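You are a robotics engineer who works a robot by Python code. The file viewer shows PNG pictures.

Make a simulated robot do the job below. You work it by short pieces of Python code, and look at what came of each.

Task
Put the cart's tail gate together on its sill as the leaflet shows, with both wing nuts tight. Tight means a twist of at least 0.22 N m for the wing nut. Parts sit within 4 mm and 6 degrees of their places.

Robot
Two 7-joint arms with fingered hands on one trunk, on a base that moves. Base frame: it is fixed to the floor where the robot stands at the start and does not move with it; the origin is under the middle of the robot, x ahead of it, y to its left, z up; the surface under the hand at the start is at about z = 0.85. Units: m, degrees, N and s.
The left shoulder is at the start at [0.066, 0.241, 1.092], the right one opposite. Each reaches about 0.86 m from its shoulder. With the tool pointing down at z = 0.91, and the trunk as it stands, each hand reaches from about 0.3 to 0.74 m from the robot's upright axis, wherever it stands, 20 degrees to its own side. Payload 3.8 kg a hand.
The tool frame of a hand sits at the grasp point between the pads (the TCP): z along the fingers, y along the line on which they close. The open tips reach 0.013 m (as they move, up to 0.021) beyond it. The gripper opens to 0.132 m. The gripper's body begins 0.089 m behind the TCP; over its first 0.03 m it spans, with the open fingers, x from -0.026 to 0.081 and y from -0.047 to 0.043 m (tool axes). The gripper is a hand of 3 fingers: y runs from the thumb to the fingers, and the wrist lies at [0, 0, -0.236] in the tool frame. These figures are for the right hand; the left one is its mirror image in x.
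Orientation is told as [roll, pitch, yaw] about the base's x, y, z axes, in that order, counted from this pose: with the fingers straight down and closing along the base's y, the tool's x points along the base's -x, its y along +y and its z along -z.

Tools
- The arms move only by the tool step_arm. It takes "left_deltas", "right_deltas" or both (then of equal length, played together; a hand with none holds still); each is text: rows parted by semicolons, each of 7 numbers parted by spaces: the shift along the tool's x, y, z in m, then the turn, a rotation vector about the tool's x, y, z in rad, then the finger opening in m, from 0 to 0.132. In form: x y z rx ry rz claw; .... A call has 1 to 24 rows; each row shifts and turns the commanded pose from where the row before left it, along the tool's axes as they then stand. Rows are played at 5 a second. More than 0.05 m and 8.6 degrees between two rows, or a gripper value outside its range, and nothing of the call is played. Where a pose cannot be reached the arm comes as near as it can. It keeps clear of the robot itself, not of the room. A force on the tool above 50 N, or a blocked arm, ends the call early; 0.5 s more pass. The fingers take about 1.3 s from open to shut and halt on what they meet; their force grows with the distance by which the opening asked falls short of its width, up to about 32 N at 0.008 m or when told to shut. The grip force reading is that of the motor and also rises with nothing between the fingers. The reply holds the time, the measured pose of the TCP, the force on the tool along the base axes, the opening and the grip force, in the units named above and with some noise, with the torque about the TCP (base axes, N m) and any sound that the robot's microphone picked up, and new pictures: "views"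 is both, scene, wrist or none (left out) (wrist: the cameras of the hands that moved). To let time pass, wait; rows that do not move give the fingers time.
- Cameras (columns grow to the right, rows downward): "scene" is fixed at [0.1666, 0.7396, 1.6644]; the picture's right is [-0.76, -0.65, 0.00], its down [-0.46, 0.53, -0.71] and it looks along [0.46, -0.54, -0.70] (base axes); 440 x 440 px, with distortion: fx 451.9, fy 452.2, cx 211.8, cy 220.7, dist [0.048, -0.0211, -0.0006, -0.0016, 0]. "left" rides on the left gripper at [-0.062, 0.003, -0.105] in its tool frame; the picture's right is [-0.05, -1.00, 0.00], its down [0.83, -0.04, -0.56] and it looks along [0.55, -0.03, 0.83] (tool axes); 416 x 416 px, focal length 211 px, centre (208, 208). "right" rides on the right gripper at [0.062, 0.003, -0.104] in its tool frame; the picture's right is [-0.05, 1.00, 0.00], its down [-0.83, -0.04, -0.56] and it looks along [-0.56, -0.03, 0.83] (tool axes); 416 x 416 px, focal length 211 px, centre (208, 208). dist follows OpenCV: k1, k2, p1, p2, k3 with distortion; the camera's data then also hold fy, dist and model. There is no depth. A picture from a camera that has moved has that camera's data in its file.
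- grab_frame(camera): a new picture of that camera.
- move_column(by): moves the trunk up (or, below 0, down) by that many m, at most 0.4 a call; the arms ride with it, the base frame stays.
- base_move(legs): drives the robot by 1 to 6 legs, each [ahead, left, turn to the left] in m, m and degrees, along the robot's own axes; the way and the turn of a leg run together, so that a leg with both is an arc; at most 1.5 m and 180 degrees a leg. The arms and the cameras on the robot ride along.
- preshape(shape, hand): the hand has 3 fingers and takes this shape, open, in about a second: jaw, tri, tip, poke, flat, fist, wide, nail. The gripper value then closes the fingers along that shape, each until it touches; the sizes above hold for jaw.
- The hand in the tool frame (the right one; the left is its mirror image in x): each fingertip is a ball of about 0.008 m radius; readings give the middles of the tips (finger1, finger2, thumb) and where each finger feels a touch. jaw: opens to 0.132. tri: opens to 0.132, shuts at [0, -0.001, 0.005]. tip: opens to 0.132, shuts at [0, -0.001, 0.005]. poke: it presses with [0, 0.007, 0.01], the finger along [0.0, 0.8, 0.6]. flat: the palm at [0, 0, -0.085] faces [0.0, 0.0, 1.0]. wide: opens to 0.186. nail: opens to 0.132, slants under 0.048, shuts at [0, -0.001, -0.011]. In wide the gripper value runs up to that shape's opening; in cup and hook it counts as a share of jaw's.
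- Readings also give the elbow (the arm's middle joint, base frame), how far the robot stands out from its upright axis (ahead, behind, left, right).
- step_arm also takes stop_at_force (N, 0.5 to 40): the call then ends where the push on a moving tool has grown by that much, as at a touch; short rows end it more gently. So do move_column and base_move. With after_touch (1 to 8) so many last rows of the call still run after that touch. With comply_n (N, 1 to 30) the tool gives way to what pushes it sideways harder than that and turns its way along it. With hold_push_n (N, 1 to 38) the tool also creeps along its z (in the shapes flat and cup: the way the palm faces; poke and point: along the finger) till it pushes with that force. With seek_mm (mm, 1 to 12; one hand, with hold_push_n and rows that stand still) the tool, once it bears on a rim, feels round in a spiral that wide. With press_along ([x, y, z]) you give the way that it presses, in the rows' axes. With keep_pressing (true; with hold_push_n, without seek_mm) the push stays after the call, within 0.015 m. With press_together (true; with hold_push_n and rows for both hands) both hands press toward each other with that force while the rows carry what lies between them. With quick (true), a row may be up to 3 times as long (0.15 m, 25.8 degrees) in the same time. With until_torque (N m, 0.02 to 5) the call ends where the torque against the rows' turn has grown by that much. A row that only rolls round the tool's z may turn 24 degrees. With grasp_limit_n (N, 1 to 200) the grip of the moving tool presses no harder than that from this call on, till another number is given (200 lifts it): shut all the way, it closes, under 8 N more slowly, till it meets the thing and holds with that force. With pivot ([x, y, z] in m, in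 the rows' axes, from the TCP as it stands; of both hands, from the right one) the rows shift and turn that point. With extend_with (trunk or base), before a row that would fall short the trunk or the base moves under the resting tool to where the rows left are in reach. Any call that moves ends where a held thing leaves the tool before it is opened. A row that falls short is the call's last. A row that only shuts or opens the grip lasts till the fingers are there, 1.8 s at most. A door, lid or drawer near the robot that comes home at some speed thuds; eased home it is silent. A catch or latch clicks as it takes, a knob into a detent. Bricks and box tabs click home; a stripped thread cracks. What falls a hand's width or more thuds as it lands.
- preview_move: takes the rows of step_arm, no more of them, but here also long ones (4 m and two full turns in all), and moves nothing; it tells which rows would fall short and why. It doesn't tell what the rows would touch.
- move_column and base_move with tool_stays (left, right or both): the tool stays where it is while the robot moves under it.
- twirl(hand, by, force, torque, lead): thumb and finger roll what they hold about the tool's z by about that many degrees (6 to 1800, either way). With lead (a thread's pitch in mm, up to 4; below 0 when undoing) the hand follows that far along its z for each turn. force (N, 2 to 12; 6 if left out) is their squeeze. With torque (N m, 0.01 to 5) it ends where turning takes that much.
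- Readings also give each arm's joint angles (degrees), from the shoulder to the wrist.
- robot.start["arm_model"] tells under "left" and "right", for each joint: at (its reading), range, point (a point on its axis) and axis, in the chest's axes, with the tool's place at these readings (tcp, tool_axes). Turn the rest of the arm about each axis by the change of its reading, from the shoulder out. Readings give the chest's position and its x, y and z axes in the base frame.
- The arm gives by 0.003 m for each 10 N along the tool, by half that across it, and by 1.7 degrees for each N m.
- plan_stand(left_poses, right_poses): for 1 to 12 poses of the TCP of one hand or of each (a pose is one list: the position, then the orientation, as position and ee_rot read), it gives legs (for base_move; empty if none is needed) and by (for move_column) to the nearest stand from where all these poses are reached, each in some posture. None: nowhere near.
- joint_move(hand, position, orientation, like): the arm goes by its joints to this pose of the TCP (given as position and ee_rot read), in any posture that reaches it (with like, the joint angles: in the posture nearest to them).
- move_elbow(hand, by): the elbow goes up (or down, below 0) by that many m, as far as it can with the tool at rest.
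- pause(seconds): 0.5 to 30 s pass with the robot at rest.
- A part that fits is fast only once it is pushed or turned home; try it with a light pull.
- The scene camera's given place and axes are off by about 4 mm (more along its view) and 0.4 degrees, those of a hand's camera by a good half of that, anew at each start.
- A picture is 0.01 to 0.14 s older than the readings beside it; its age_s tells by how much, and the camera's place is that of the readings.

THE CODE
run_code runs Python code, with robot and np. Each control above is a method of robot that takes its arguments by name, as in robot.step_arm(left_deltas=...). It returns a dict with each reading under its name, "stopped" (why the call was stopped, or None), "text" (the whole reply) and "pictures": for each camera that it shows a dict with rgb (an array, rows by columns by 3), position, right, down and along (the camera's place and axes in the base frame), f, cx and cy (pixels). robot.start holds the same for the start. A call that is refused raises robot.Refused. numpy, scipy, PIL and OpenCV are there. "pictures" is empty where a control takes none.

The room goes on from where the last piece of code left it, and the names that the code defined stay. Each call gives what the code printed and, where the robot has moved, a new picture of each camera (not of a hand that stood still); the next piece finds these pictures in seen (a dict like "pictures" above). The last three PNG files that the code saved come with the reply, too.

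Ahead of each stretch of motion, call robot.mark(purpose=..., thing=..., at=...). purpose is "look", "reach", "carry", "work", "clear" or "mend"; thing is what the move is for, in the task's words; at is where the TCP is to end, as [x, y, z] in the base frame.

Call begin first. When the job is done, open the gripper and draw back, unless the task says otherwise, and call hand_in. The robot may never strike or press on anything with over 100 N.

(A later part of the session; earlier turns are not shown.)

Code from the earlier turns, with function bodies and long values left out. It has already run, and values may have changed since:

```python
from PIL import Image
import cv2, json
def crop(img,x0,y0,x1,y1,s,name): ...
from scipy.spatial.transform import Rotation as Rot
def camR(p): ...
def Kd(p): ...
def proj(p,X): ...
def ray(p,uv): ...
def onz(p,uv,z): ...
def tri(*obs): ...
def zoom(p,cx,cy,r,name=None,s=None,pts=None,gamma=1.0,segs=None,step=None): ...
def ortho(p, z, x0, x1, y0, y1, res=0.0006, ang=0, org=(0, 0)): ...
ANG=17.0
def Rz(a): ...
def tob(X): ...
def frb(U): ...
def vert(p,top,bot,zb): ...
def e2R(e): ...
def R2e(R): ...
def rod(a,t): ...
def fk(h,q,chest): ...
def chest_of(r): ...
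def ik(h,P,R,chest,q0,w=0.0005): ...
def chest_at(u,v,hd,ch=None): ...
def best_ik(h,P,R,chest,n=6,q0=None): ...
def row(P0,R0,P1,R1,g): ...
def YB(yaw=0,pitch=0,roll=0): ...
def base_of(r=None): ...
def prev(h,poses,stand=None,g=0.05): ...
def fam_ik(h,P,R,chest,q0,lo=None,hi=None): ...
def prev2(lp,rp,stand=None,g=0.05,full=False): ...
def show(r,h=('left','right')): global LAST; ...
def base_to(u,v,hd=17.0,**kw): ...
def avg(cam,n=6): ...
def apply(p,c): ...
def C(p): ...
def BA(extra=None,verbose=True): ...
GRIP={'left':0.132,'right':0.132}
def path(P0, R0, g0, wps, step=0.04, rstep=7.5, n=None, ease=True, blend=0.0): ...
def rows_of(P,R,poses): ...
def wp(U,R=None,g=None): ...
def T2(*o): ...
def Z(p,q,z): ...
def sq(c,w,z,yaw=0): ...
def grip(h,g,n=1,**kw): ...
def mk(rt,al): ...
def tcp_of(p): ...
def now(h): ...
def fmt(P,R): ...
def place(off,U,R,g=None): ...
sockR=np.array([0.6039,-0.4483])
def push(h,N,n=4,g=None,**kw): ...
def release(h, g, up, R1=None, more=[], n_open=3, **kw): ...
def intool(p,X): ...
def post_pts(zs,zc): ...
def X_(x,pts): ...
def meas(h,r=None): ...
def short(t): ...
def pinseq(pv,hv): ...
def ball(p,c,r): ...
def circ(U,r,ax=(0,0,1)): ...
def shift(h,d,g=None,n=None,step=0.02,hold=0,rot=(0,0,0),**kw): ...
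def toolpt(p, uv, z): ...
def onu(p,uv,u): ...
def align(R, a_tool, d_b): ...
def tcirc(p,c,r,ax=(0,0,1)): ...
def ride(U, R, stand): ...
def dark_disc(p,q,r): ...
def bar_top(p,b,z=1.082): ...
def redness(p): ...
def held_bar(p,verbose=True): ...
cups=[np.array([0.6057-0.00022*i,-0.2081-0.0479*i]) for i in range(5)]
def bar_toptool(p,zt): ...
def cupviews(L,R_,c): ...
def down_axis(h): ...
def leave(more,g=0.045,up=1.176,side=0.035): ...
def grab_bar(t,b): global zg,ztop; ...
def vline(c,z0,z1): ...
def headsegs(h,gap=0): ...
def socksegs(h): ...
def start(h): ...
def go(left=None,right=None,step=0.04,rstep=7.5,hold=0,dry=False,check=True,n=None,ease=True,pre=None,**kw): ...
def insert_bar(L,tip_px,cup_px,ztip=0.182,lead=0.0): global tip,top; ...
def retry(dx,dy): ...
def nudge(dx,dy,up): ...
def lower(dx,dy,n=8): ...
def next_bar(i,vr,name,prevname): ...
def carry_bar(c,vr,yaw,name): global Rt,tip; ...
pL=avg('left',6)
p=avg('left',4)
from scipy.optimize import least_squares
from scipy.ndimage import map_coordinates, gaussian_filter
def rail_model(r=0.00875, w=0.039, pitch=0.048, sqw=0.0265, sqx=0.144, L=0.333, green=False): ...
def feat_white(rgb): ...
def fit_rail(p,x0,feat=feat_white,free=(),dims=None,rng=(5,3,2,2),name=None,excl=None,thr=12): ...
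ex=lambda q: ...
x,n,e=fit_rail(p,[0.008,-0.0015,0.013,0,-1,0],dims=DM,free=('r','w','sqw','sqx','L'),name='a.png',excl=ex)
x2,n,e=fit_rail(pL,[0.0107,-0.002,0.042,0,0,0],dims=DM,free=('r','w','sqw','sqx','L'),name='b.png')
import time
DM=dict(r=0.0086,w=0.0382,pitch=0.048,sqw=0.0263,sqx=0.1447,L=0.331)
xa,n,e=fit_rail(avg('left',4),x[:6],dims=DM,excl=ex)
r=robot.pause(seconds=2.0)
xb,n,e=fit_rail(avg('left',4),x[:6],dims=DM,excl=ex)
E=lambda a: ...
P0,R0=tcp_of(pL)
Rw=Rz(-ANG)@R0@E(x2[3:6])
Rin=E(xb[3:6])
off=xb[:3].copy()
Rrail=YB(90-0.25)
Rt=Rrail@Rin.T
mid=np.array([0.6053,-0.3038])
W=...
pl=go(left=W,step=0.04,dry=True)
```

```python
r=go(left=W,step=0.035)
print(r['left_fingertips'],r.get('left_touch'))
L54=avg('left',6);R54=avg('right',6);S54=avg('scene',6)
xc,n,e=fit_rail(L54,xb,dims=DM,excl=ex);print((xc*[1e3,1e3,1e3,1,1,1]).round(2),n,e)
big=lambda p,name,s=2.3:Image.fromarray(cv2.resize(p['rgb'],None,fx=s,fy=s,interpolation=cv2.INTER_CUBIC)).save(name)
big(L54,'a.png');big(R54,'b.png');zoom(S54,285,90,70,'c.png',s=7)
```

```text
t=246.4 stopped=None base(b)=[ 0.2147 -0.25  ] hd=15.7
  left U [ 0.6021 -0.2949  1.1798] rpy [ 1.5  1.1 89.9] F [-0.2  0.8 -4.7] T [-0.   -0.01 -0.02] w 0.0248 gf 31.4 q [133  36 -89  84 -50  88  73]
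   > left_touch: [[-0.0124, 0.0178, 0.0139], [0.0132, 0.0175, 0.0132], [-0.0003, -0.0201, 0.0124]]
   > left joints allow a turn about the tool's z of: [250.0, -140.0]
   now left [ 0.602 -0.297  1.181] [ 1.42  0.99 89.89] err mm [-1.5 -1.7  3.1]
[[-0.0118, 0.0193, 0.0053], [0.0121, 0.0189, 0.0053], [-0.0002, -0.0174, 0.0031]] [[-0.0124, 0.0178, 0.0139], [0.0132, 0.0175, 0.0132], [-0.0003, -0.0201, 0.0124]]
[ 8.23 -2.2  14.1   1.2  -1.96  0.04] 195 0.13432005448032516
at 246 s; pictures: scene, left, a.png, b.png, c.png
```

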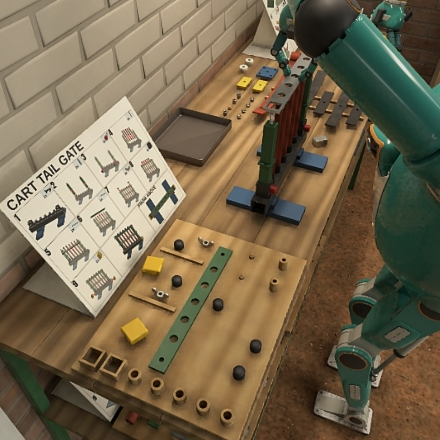

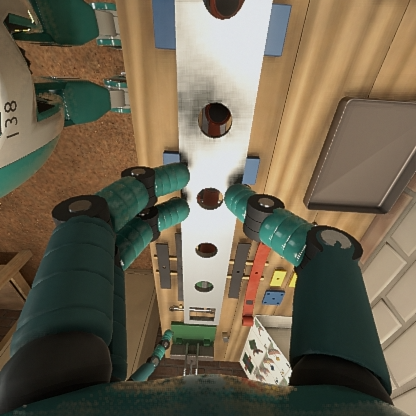

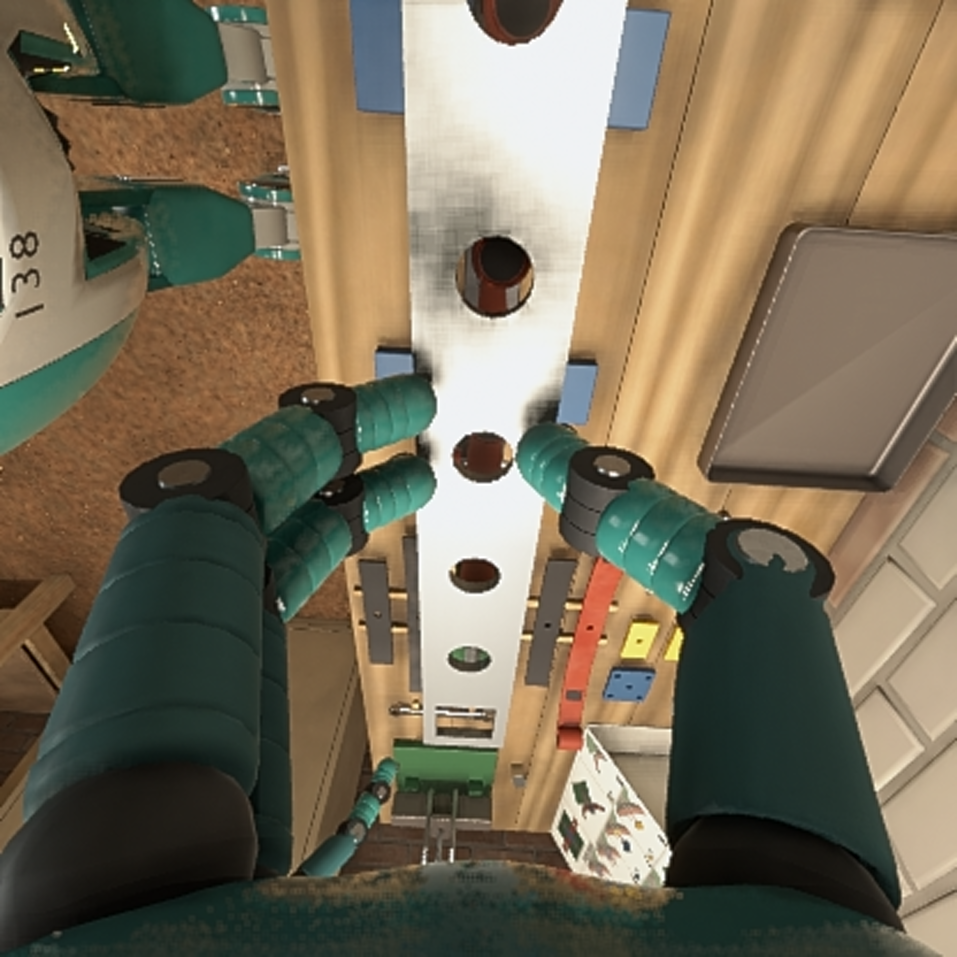

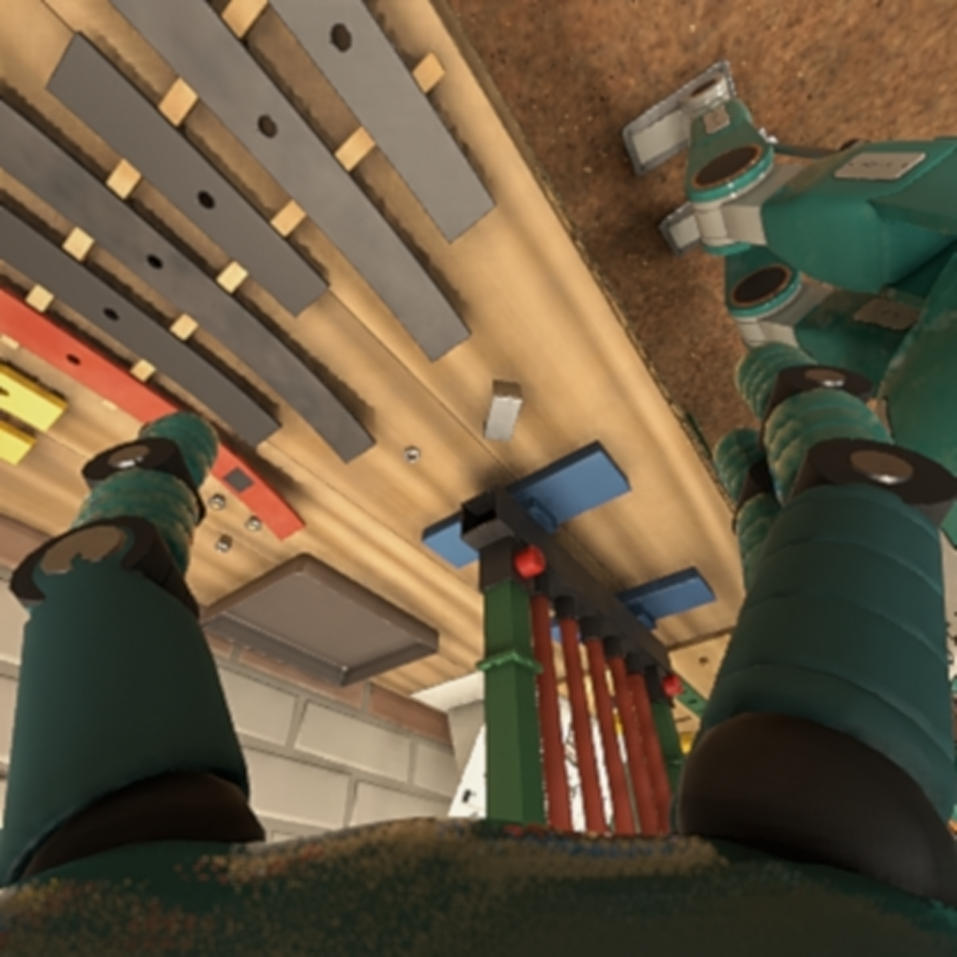

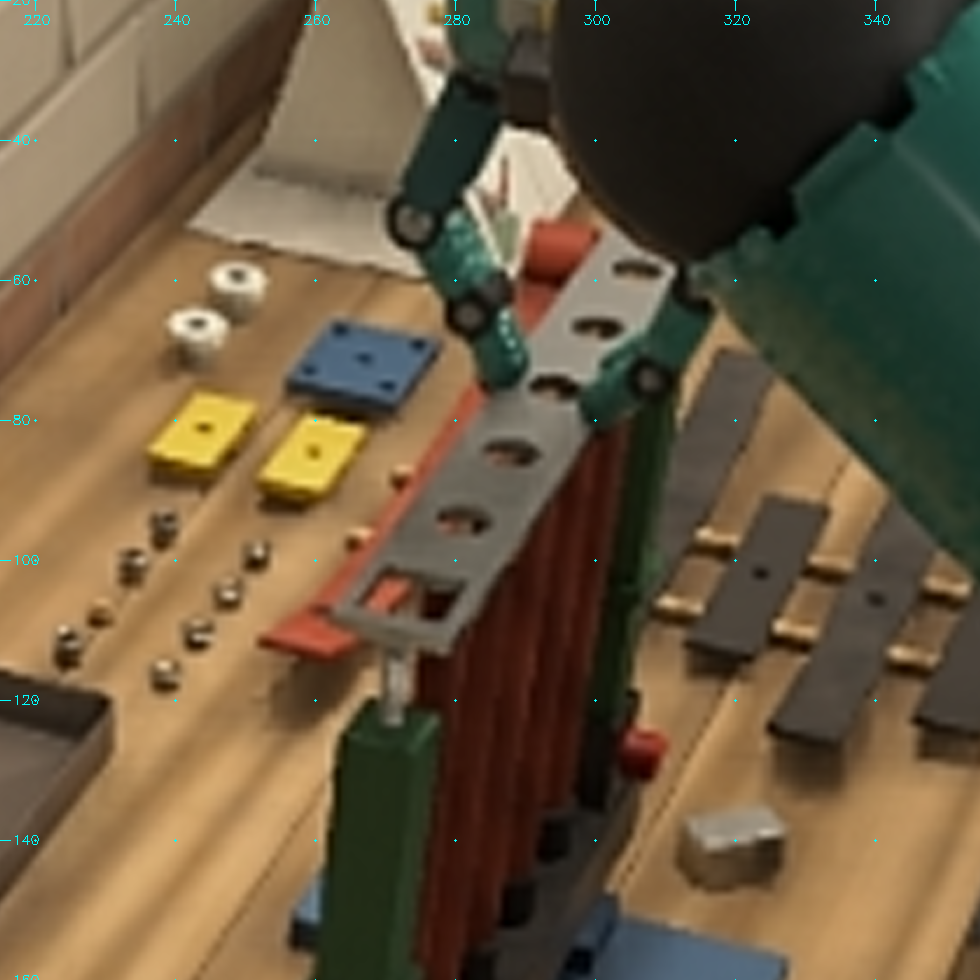

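```python
P,R=tcp_of(L54);Rr=R@E(xc[3:6]);c=P+R@xc[:3]
for i in range(-3,4):
    print(i,tob(c+Rr[:,0]*(i*0.048 if abs(i)<3 else np.sign(i)*0.1447)).round(4))
print(np.array(cups))
sg=[]
for cu in cups: sg+= [circ([cu[0],cu[1],1.1475],0.006),circ([cu[0],cu[1],1.139],0.008)]
sg+=[vline(sockR,1.12,1.148),sq(sockR,0.025,1.124)]
zoom(L54,216,118,24,'a.png',s=20,segs=sg,gamma=0.6)
zoom(L54,222,14,24,'b.png',s=20,segs=sg,gamma=0.6)
zoom(L54,207,243,56,'c.png',s=9,segs=sg,gamma=0.6)
```

```text
-3 [ 0.6044 -0.1608  1.1694]
-2 [ 0.6042 -0.2095  1.1686]
-1 [ 0.604  -0.2575  1.1678]
0 [ 0.6039 -0.3055  1.167 ]
1 [ 0.6037 -0.3535  1.1662]
2 [ 0.6035 -0.4015  1.1653]
3 [ 0.6034 -0.4502  1.1645]
[[ 0.6057 -0.2081]
 [ 0.6055 -0.256 ]
 [ 0.6053 -0.3039]
 [ 0.605  -0.3518]
 [ 0.6048 -0.3997]]
at 246 s; pictures: a.png, b.png, c.png
```

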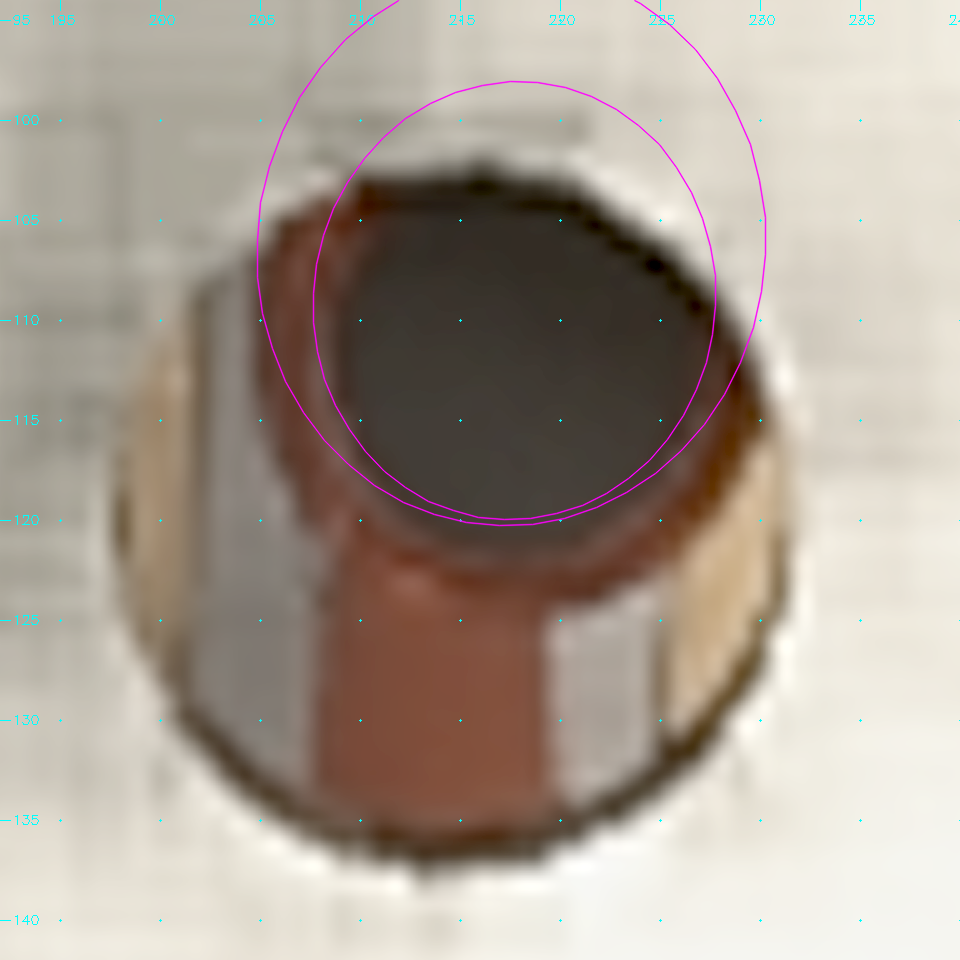

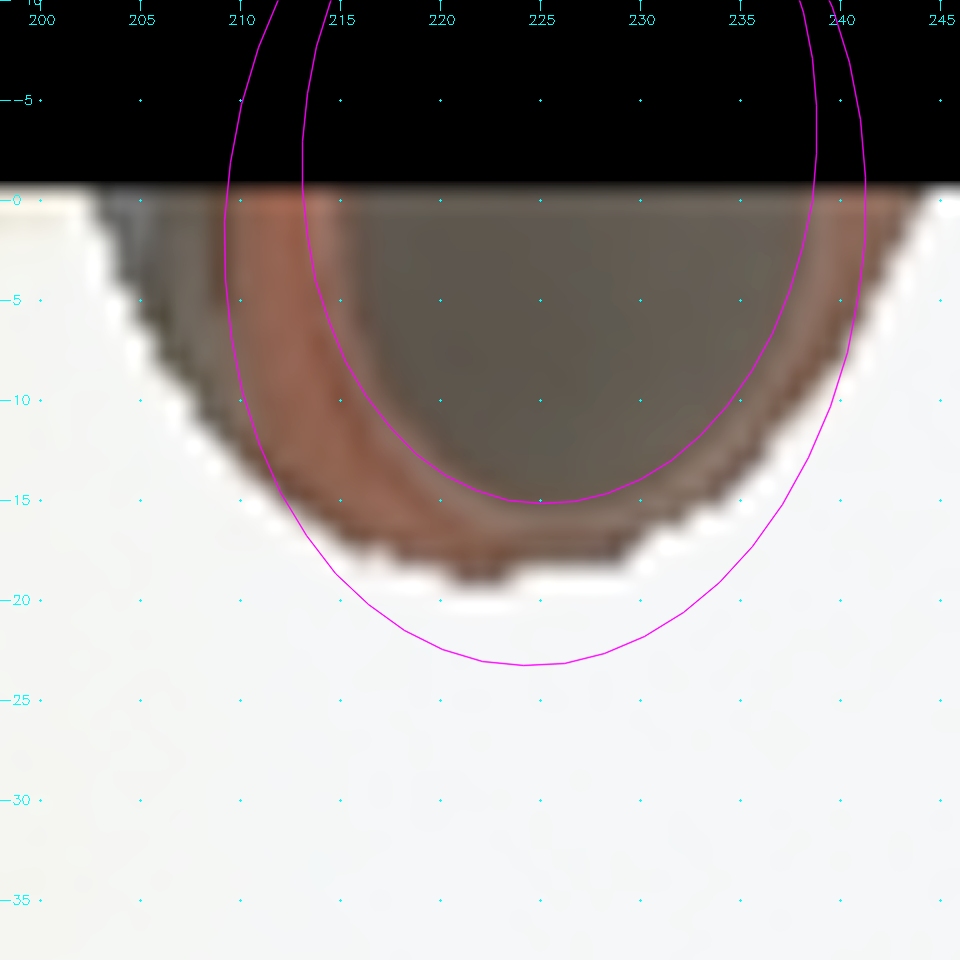

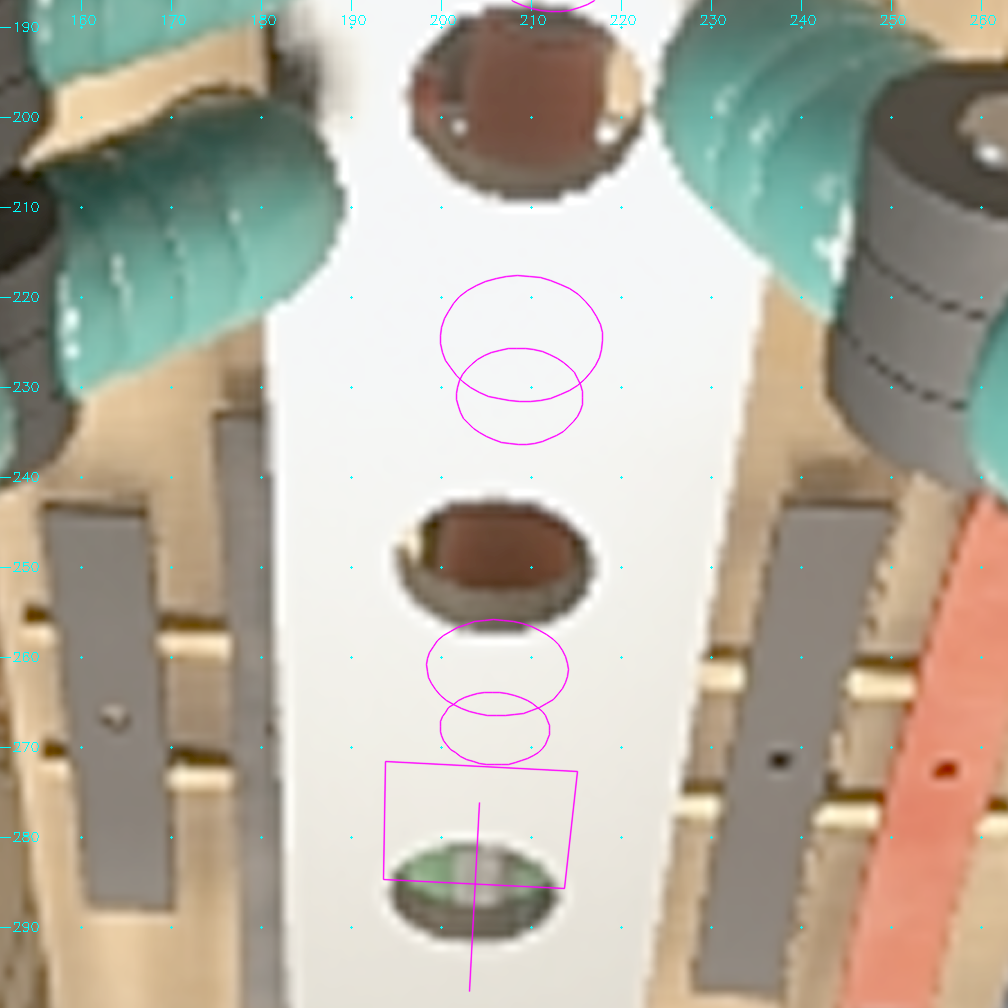

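```python
Rin=E(xc[3:6]);off=xc[:3].copy();Rt=YB(90-0.38)@Rin.T
r=go(left=[place(off,[0.6053,-0.3047,1.1555],Rt)],n=2)
def railnow(p,x0,**kw):
    x,n,e=fit_rail(p,x0,dims=DM,excl=ex,**kw);print('in hand',(x*[1e3,1e3,1e3,1,1,1]).round(2),n,round(e,2))
    P,R=tcp_of(p);Rr=R@E(x[3:6]);c=P+R@x[:3]
    for i in (-3,-2,-1,0,2,3): print(i,tob(c+Rr[:,0]*(i*0.048 if abs(i)<3 else np.sign(i)*0.1447)).round(4))
    return x
L55=avg('left',6);S55=avg('scene',6);xd=railnow(L55,xc)
zoom(L55,216,118,24,'a.png',s=20,segs=sg,gamma=0.6)
zoom(L55,207,243,70,'b.png',s=7,segs=sg,gamma=0.6)
zoom(S55,280,105,35,'c.png',s=14,gamma=0.7)
```

```text
t=247.3 stopped=None base(b)=[ 0.2147 -0.25  ] hd=15.7
  left U [ 0.6045 -0.2943  1.1676] rpy [ 1.   1.6 89.8] F [ 0.1 -0.3 -4.2] T [0.02 0.02 0.  ] w 0.0248 gf 32.5 q [132  37 -90  86 -52  86  74]
   > left_touch: [[-0.0118, 0.0182, 0.0138], [0.0125, 0.0176, 0.0131], [0.0001, -0.0202, 0.0129]]
   > left joints allow a turn about the tool's z of: [250.0, -140.0]
   now left [ 0.605  -0.2955  1.1675] [ 0.99  1.56 89.86] err mm [ 1.6  0.5 -1.8]
in hand [ 8.23 -2.19 14.13  1.41 -1.96  0.04] 197 0.13
-3 [ 0.6075 -0.1594  1.1546]
-2 [ 0.6073 -0.2081  1.1542]
-1 [ 0.6071 -0.2561  1.1539]
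0 [ 0.6069 -0.3041  1.1536]
2 [ 0.6066 -0.4001  1.1529]
3 [ 0.6064 -0.4488  1.1526]
at 247 s; pictures: scene, left, a.png, b.png, c.png
```

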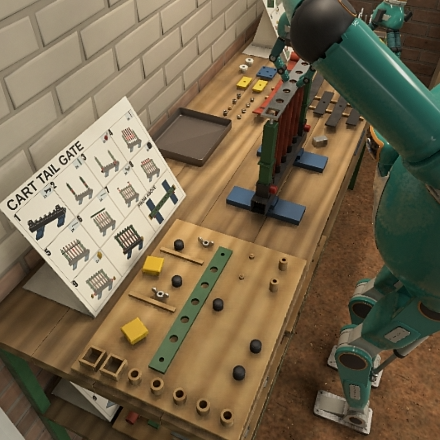

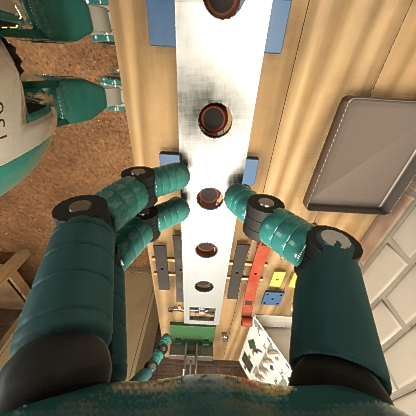

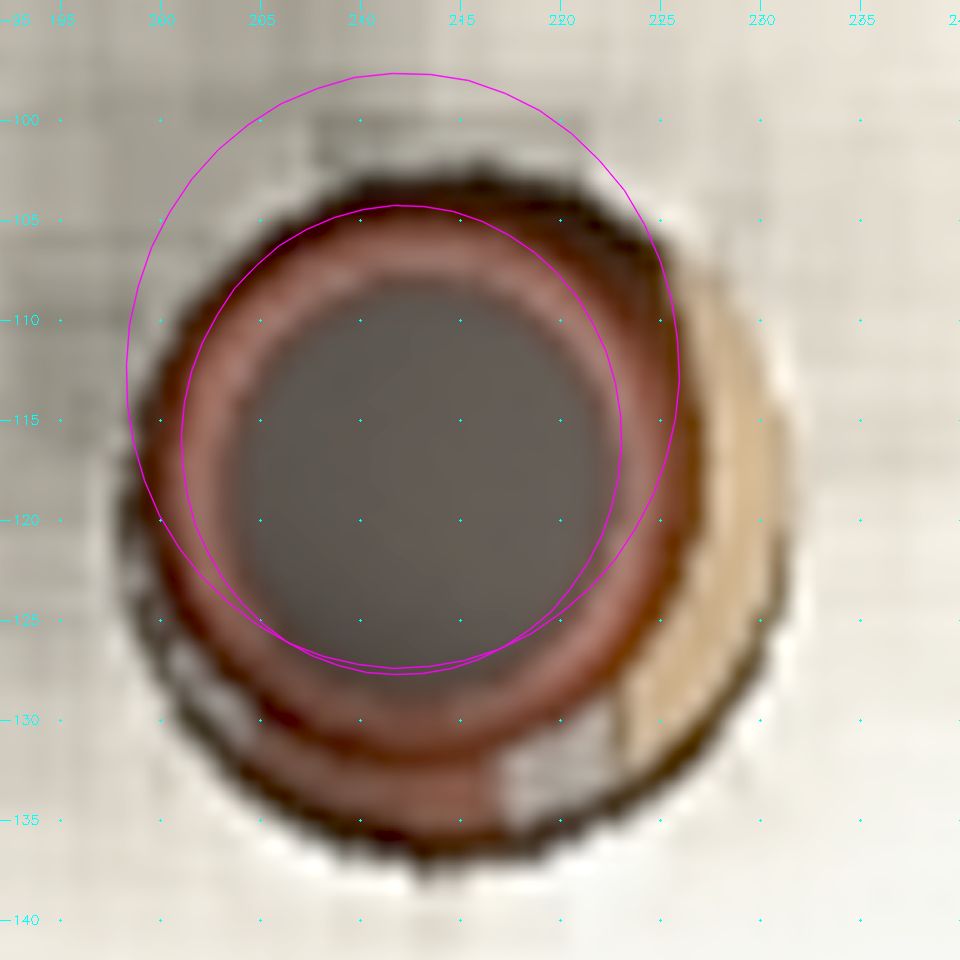

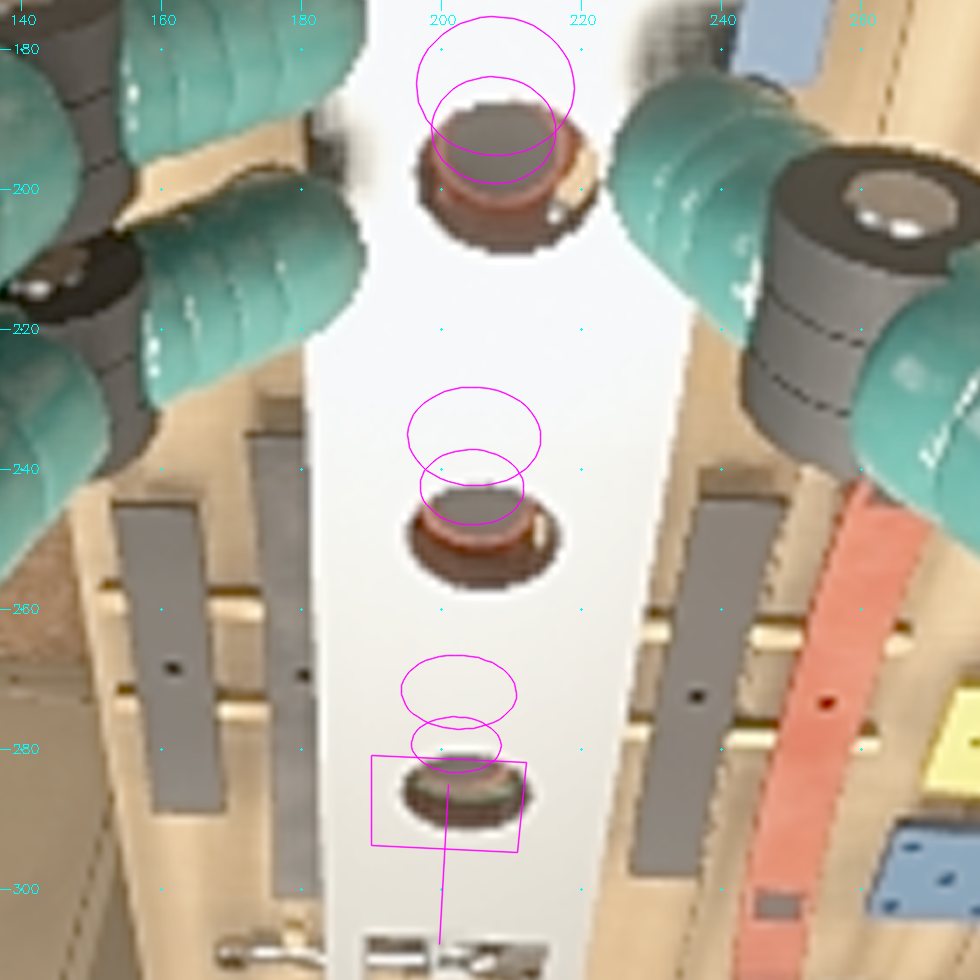

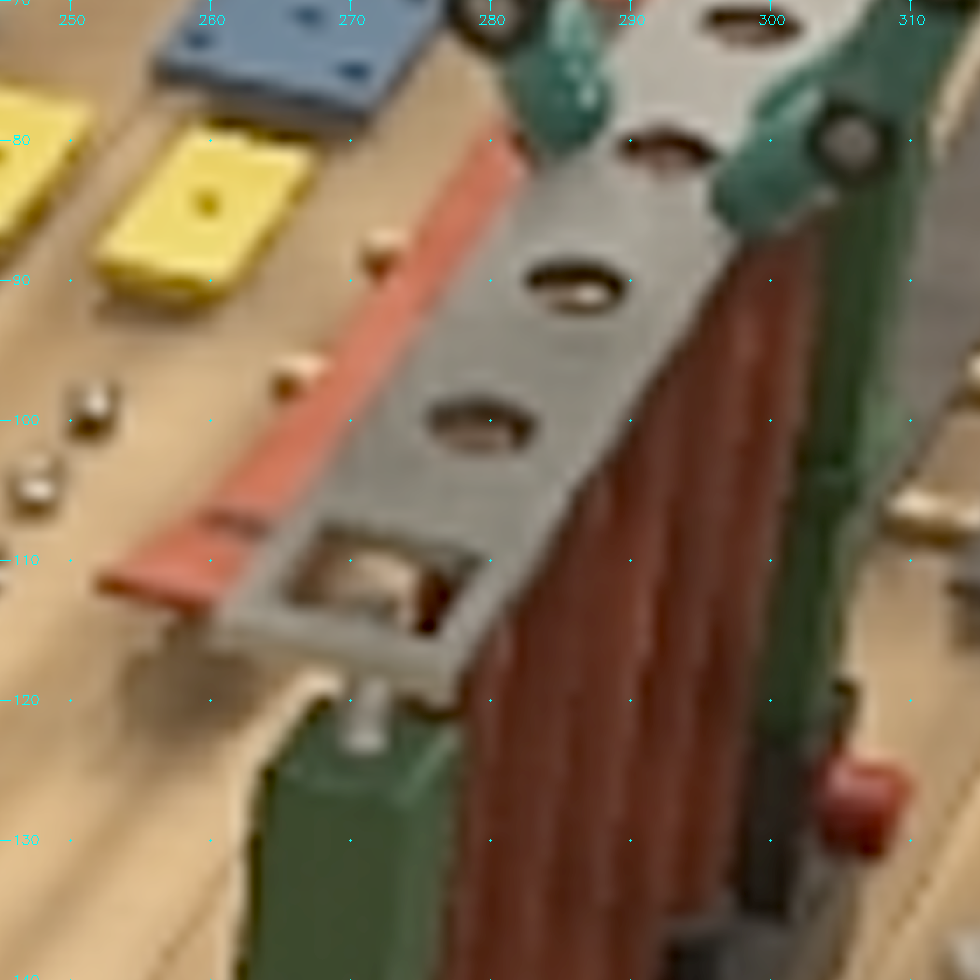

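```python
print(Z(L55,(212.8,118.2),1.1485))
def vec(h,dU): return now(h)[1].T@frb(dU)
def rowsU(h,dUs,g=None,**kw):
    g=GRIP[h] if g is None else g;R=now(h)[1]
    rows=['%.5f %.5f %.5f 0 0 0 %.4f'%(*(R.T@frb(d)),g) for d in dUs]
    r=robot.step_arm(**{h+'_deltas':'; '.join(rows)},**kw);GRIP[h]=g;show(r,h);print('   now',fmt(*now(h)));return r
robot.mark(purpose="carry",thing="mid rail",at=[float(a) for a in frb([0.604,-0.296,1.067])])
r=rowsU('left',[[-0.0013,-0.0009,-0.0003]]+[[0,0,-0.003]]*4+[[0,0,-0.0045]]*2,stop_at_force=3)
L56=avg('left',6);S56=avg('scene',6);xe=railnow(L56,xd)
big(L56,'a.png');zoom(S56,280,105,35,'c.png',s=14,gamma=0.7)
```

```text
[ 0.6061 -0.256   1.1485]
t=249.1 stopped=None base(b)=[ 0.2147 -0.25  ] hd=15.7
  left U [ 0.604  -0.294   1.1443] rpy [ 1.1  2.  89.4] F [-0.3  0.2 -5. ] T [0.02 0.   0.02] w 0.0248 gf 32.3 q [132  37 -92  88 -52  82  74]
   > left_touch: [[-0.0121, 0.0188, 0.0136], [0.0124, 0.0178, 0.0129], [-0.0003, -0.0199, 0.0135]]
   > left joints allow a turn about the tool's z of: [260.0, -140.0]
   now [ 0.6026 -0.2953  1.1446] [ 1.07  2.03 89.34]
in hand [ 8.24 -2.18 14.21  1.32 -1.97  0.04] 167 0.15
-3 [ 0.6063 -0.1594  1.1305]
-2 [ 0.6056 -0.2081  1.1306]
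-1 [ 0.605  -0.2561  1.1307]
0 [ 0.6044 -0.304   1.1307]
2 [ 0.6032 -0.4     1.1308]
3 [ 0.6026 -0.4487  1.1309]
at 249 s; pictures: scene, left, a.png, c.png
```

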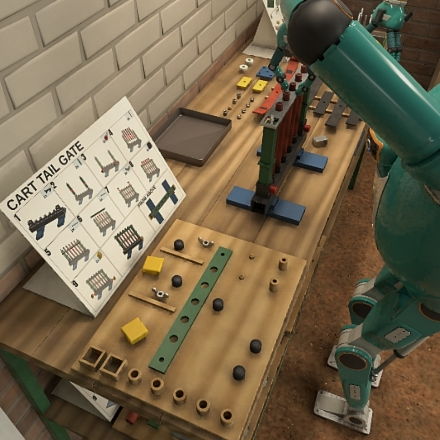

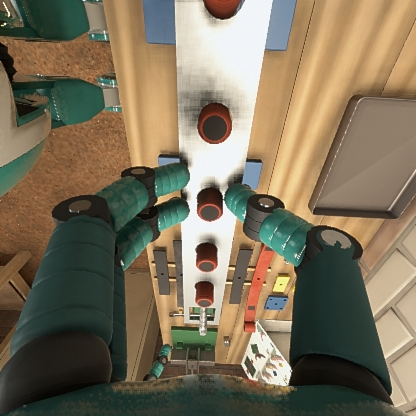

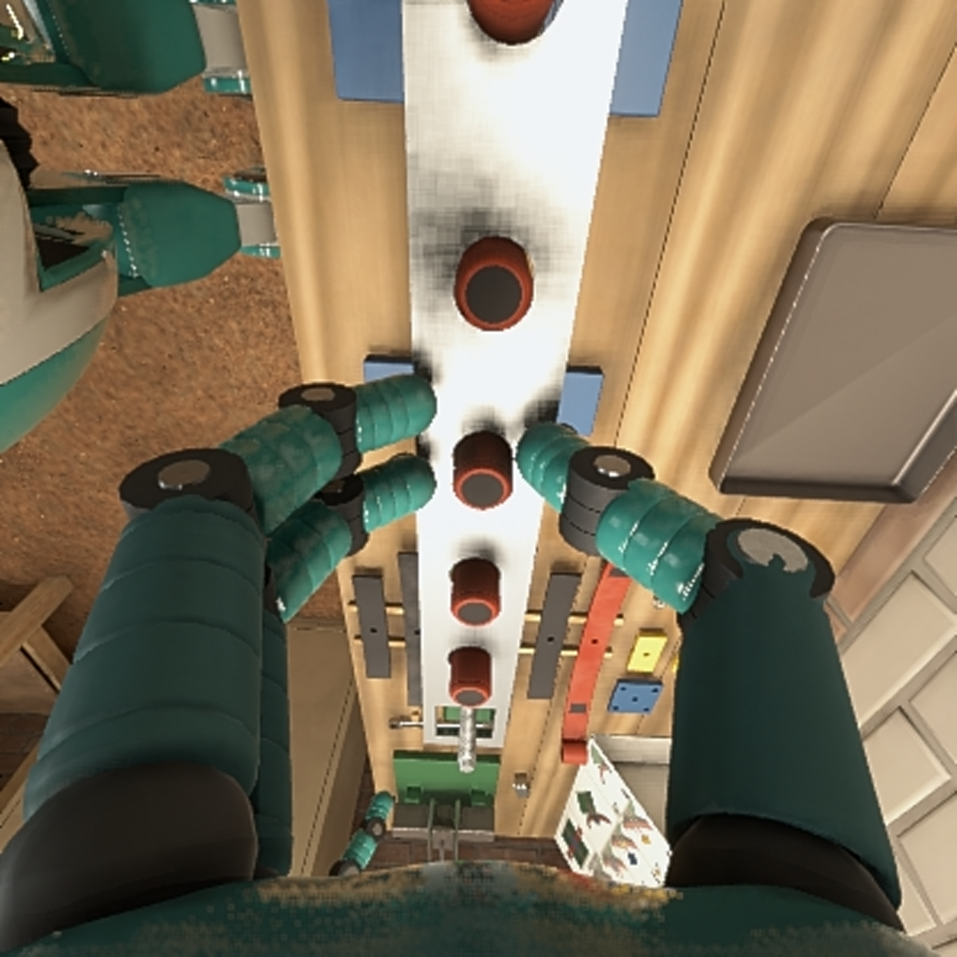

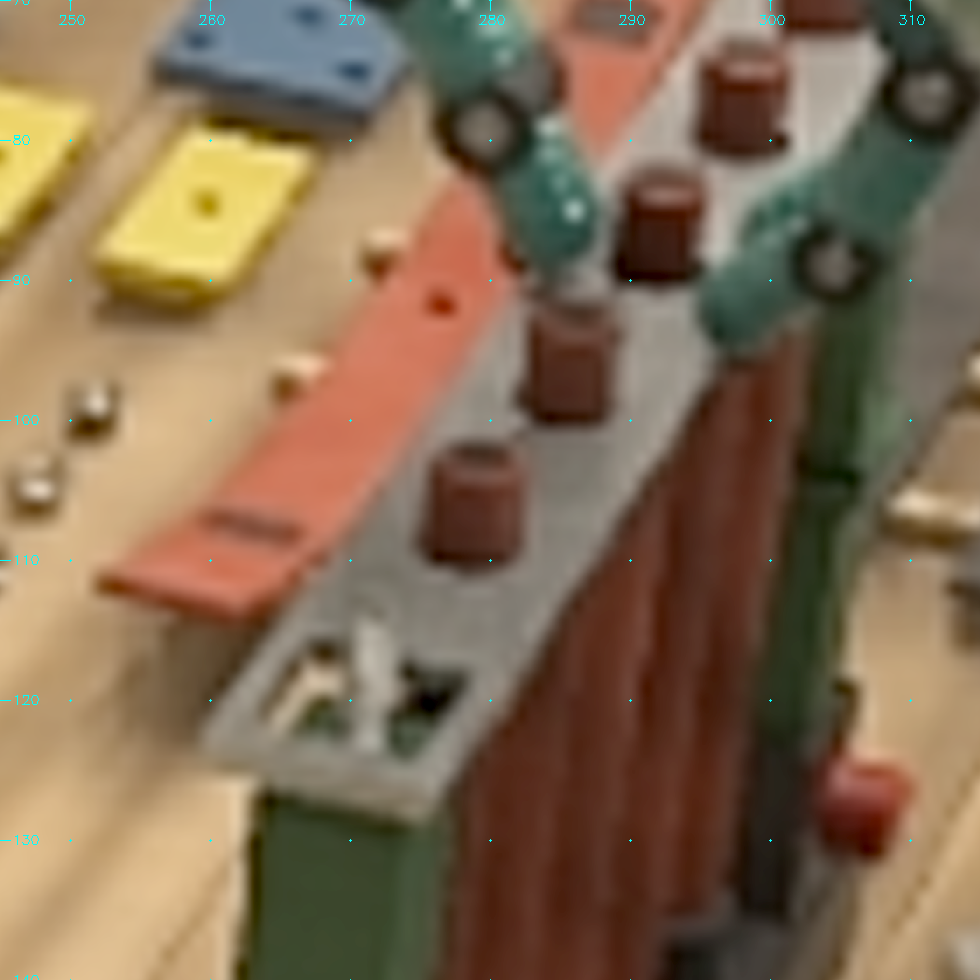

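```python
R=now('left')[1];dn=R.T@np.array([0,0,-1.])
rv=dn*np.radians(-0.4)
rows=['%.5f %.5f %.5f %.5f %.5f %.5f 0'%(*(R.T@frb([0.0004,0,-0.0003])),*rv)]
rows+=['%.5f %.5f %.5f 0 0 0 0'%tuple(dn*d) for d in [0.003]*4+[0.005]*12]
r=robot.step_arm(left_deltas='; '.join(rows),stop_at_force=4);show(r,'left');print(fmt(*now('left')))
L57=avg('left',6);S57=avg('scene',6);R57=avg('right',4)
big(L57,'a.png');zoom(S57,282,115,60,'c.png',s=8,gamma=0.7);zoom(R57,240,300,70,'b.png',s=7)
```

```text
t=253.0 stopped=None base(b)=[ 0.2147 -0.25  ] hd=15.7
  left U [ 0.6048 -0.2948  1.0721] rpy [ 1.   1.9 89.8] F [ 0.6 -1.5 -3.5] T [ 0.01 -0.02  0.02] w 0.0248 gf 31.9 q [126  36 -95  94 -57  74  78]
   > left_touch: [[-0.0105, 0.0181, 0.0139], [0.0122, 0.0184, 0.0121], [0.0001, -0.0194, 0.0129]]
   > left joints allow a turn about the tool's z of: [260.0, -140.0]
[ 0.6034 -0.2953  1.0725] [ 1.15  1.82 89.81]
at 253 s; pictures: scene, left, a.png, c.png, b.png
```

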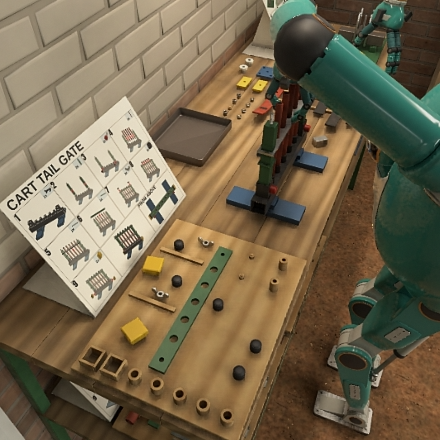

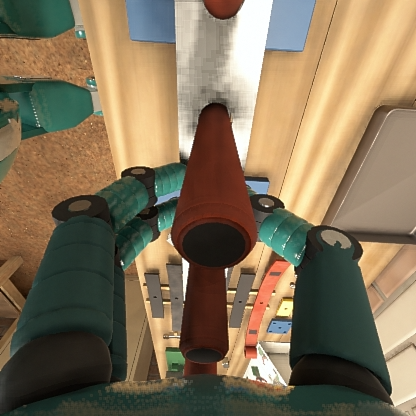

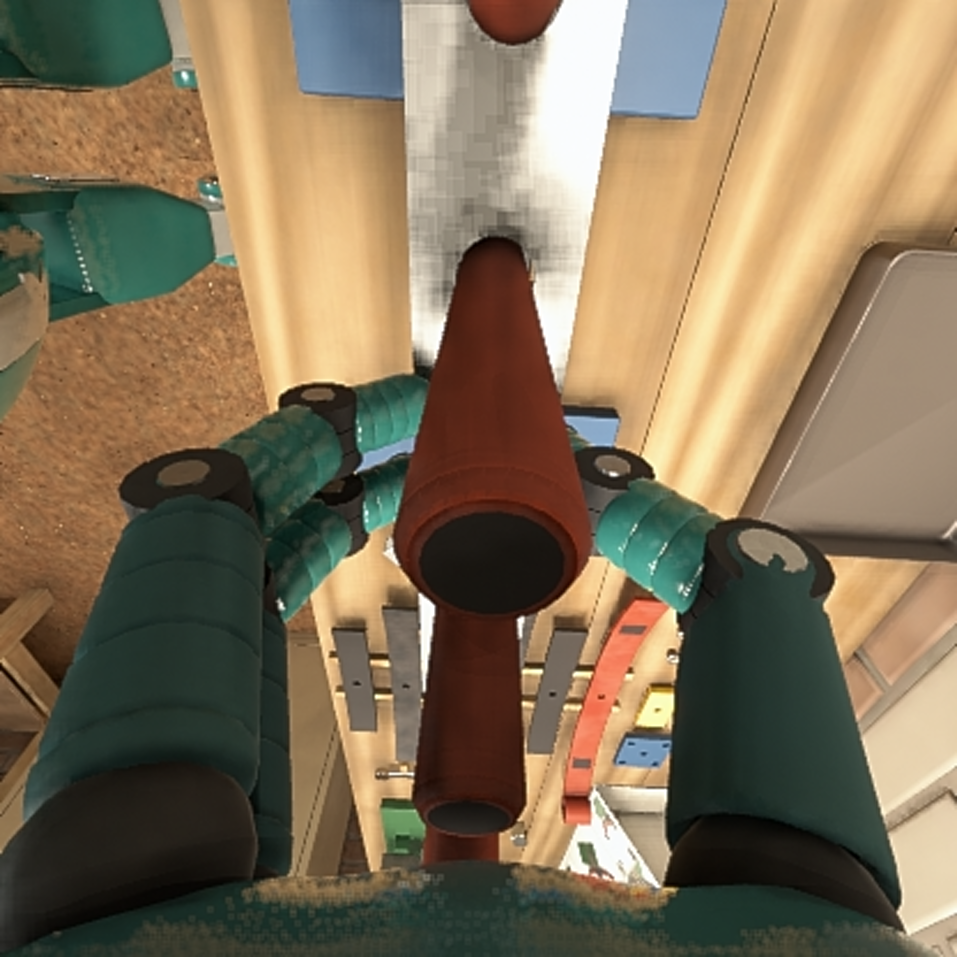

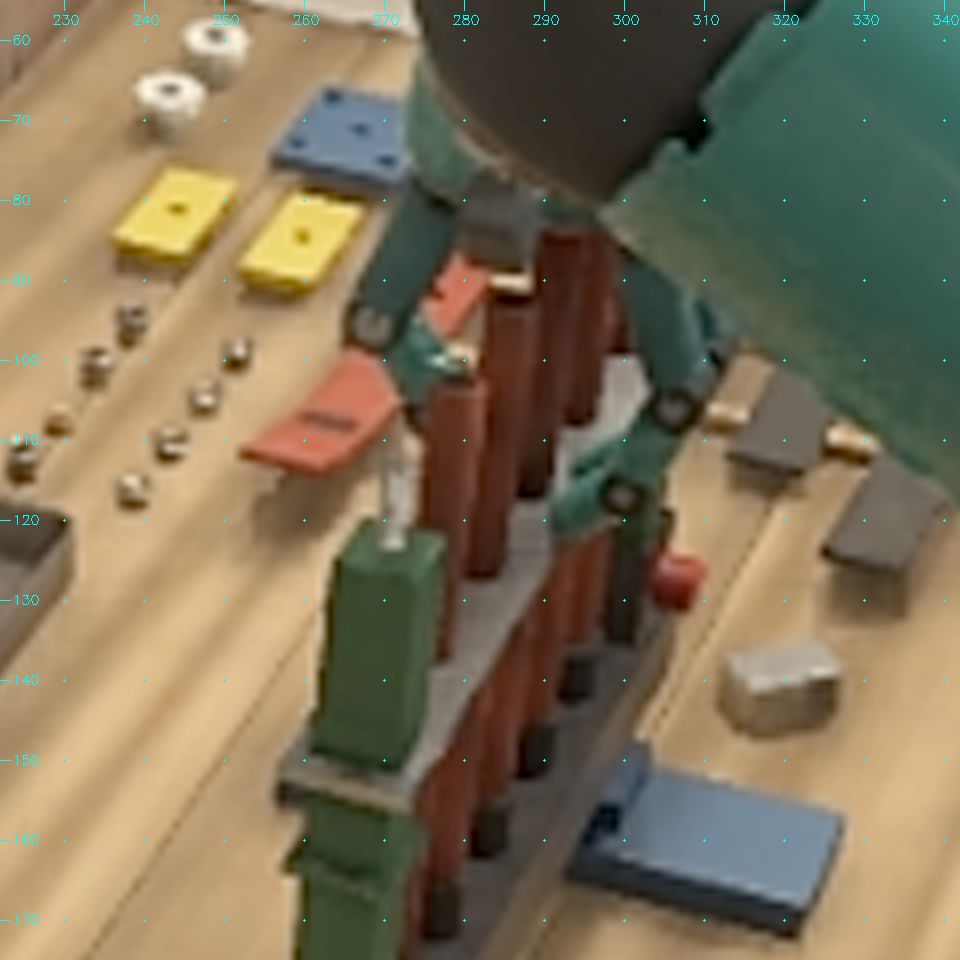

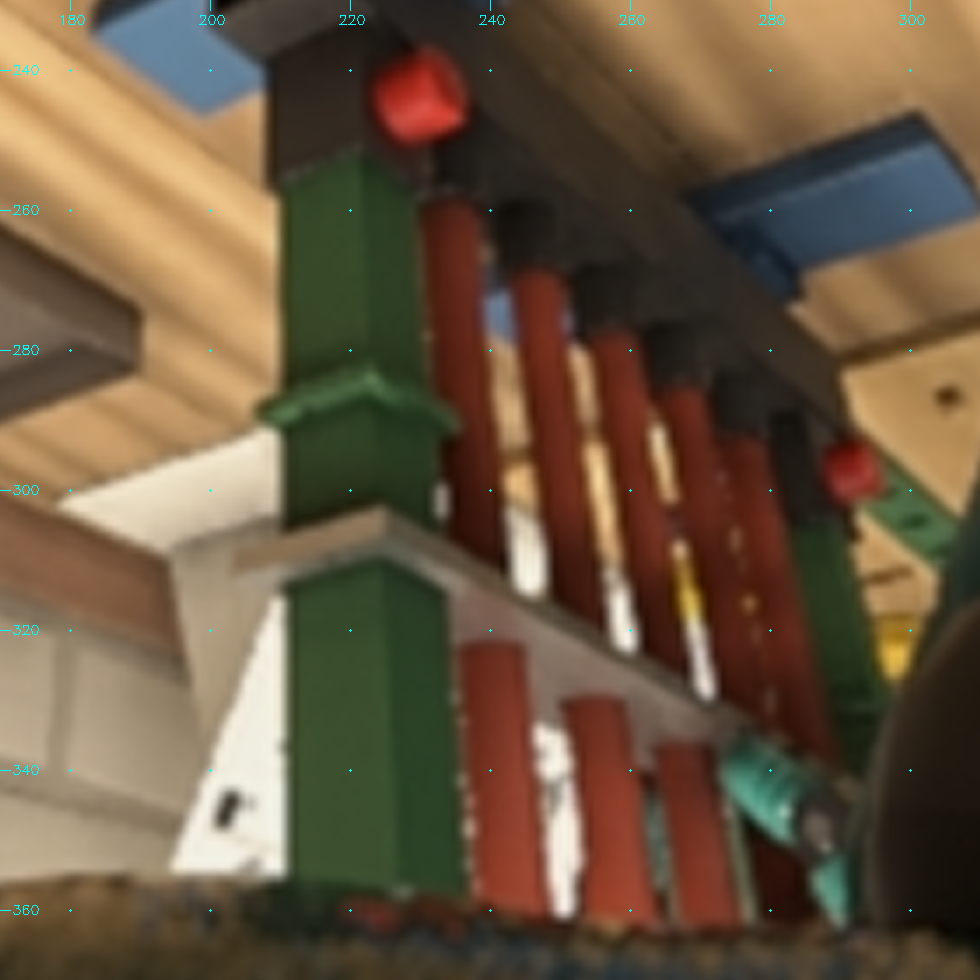

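```python
R=now('left')[1];dn=R.T@np.array([0,0,-1.])
rows=['%.5f %.5f %.5f 0 0 0 0'%tuple(dn*0.003)]*2+['0 0 0 0 0 0 0.044']*2
r=robot.step_arm(left_deltas='; '.join(rows));GRIP['left']=0.044;show(r,'left');print(fmt(*now('left')))
L58=avg('left',6);S58=avg('scene',6);R58=avg('right',4)
zoom(S58,282,135,50,'c.png',s=9,gamma=0.7);zoom(R58,240,300,70,'b.png',s=7)
# green rail from the earlier hover picture
def feat_green(rgb):
    a=rgb.astype(float);return np.clip(a[...,1]-a[...,0]+10,0,45)*1.0+np.where(a[...,1]>a[...,0],a[...,1],0)*0.0
P0,R0=tcp_of(pL)
DG=dict(r=0.0086,w=0.034,pitch=0.048,sqw=0.009,sqx=0.1447,L=0.331,green=True)
print(intool(pL,[0.6378,0.166,0.868]))
M,N,T=rail_model(**DG)
def railsegs(c,yaw,D,th=0):
    Rr=YB(90+yaw);sg=[]
    for dz in ([0,th] if th else [0]):
        o=np.array([[-1,-1,0],[1,-1,0],[1,1,0],[-1,1,0],[-1,-1,0]])*[D['L']/2,D['w']/2,0]+[0,0,dz]
        sg.append(np.vstack([np.linspace(a,b,12) for a,b in zip(o[:-1],o[1:])])@Rr.T+frb(c))
    for i in range(-2,3): sg.append(circ(tob(frb(c)+Rr[:,0]*0.048*i),D['r']))
    return sg
zoom(pL,340,170,110,'a.png',s=4.5,segs=[s for s in railsegs([0.6378,0.166,0.868],0,DG,0.008)])
```

```text
t=254.5 stopped=None base(b)=[ 0.2147 -0.25  ] hd=15.7
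  left U [ 0.6051 -0.2933  1.0678] rpy [ 1.2  2.  89.9] F [ 0.7 -0.1 -0.1] T [ 0.03 -0.01  0.04] w 0.0439 gf 0.0 q [126  36 -95  95 -58  74  78]
   > left_mean force: [0.12, 0.13, 0.02]
   > right_mean force: [0.08, -0.5, -0.34]
   > left joints allow a turn about the tool's z of: [260.0, -140.0]
[ 0.6027 -0.2944  1.067 ] [ 1.16  1.92 89.92]
[ 0.0111 -0.0978  0.0389]
at 255 s; pictures: scene, left, c.png, b.png, a.png
```

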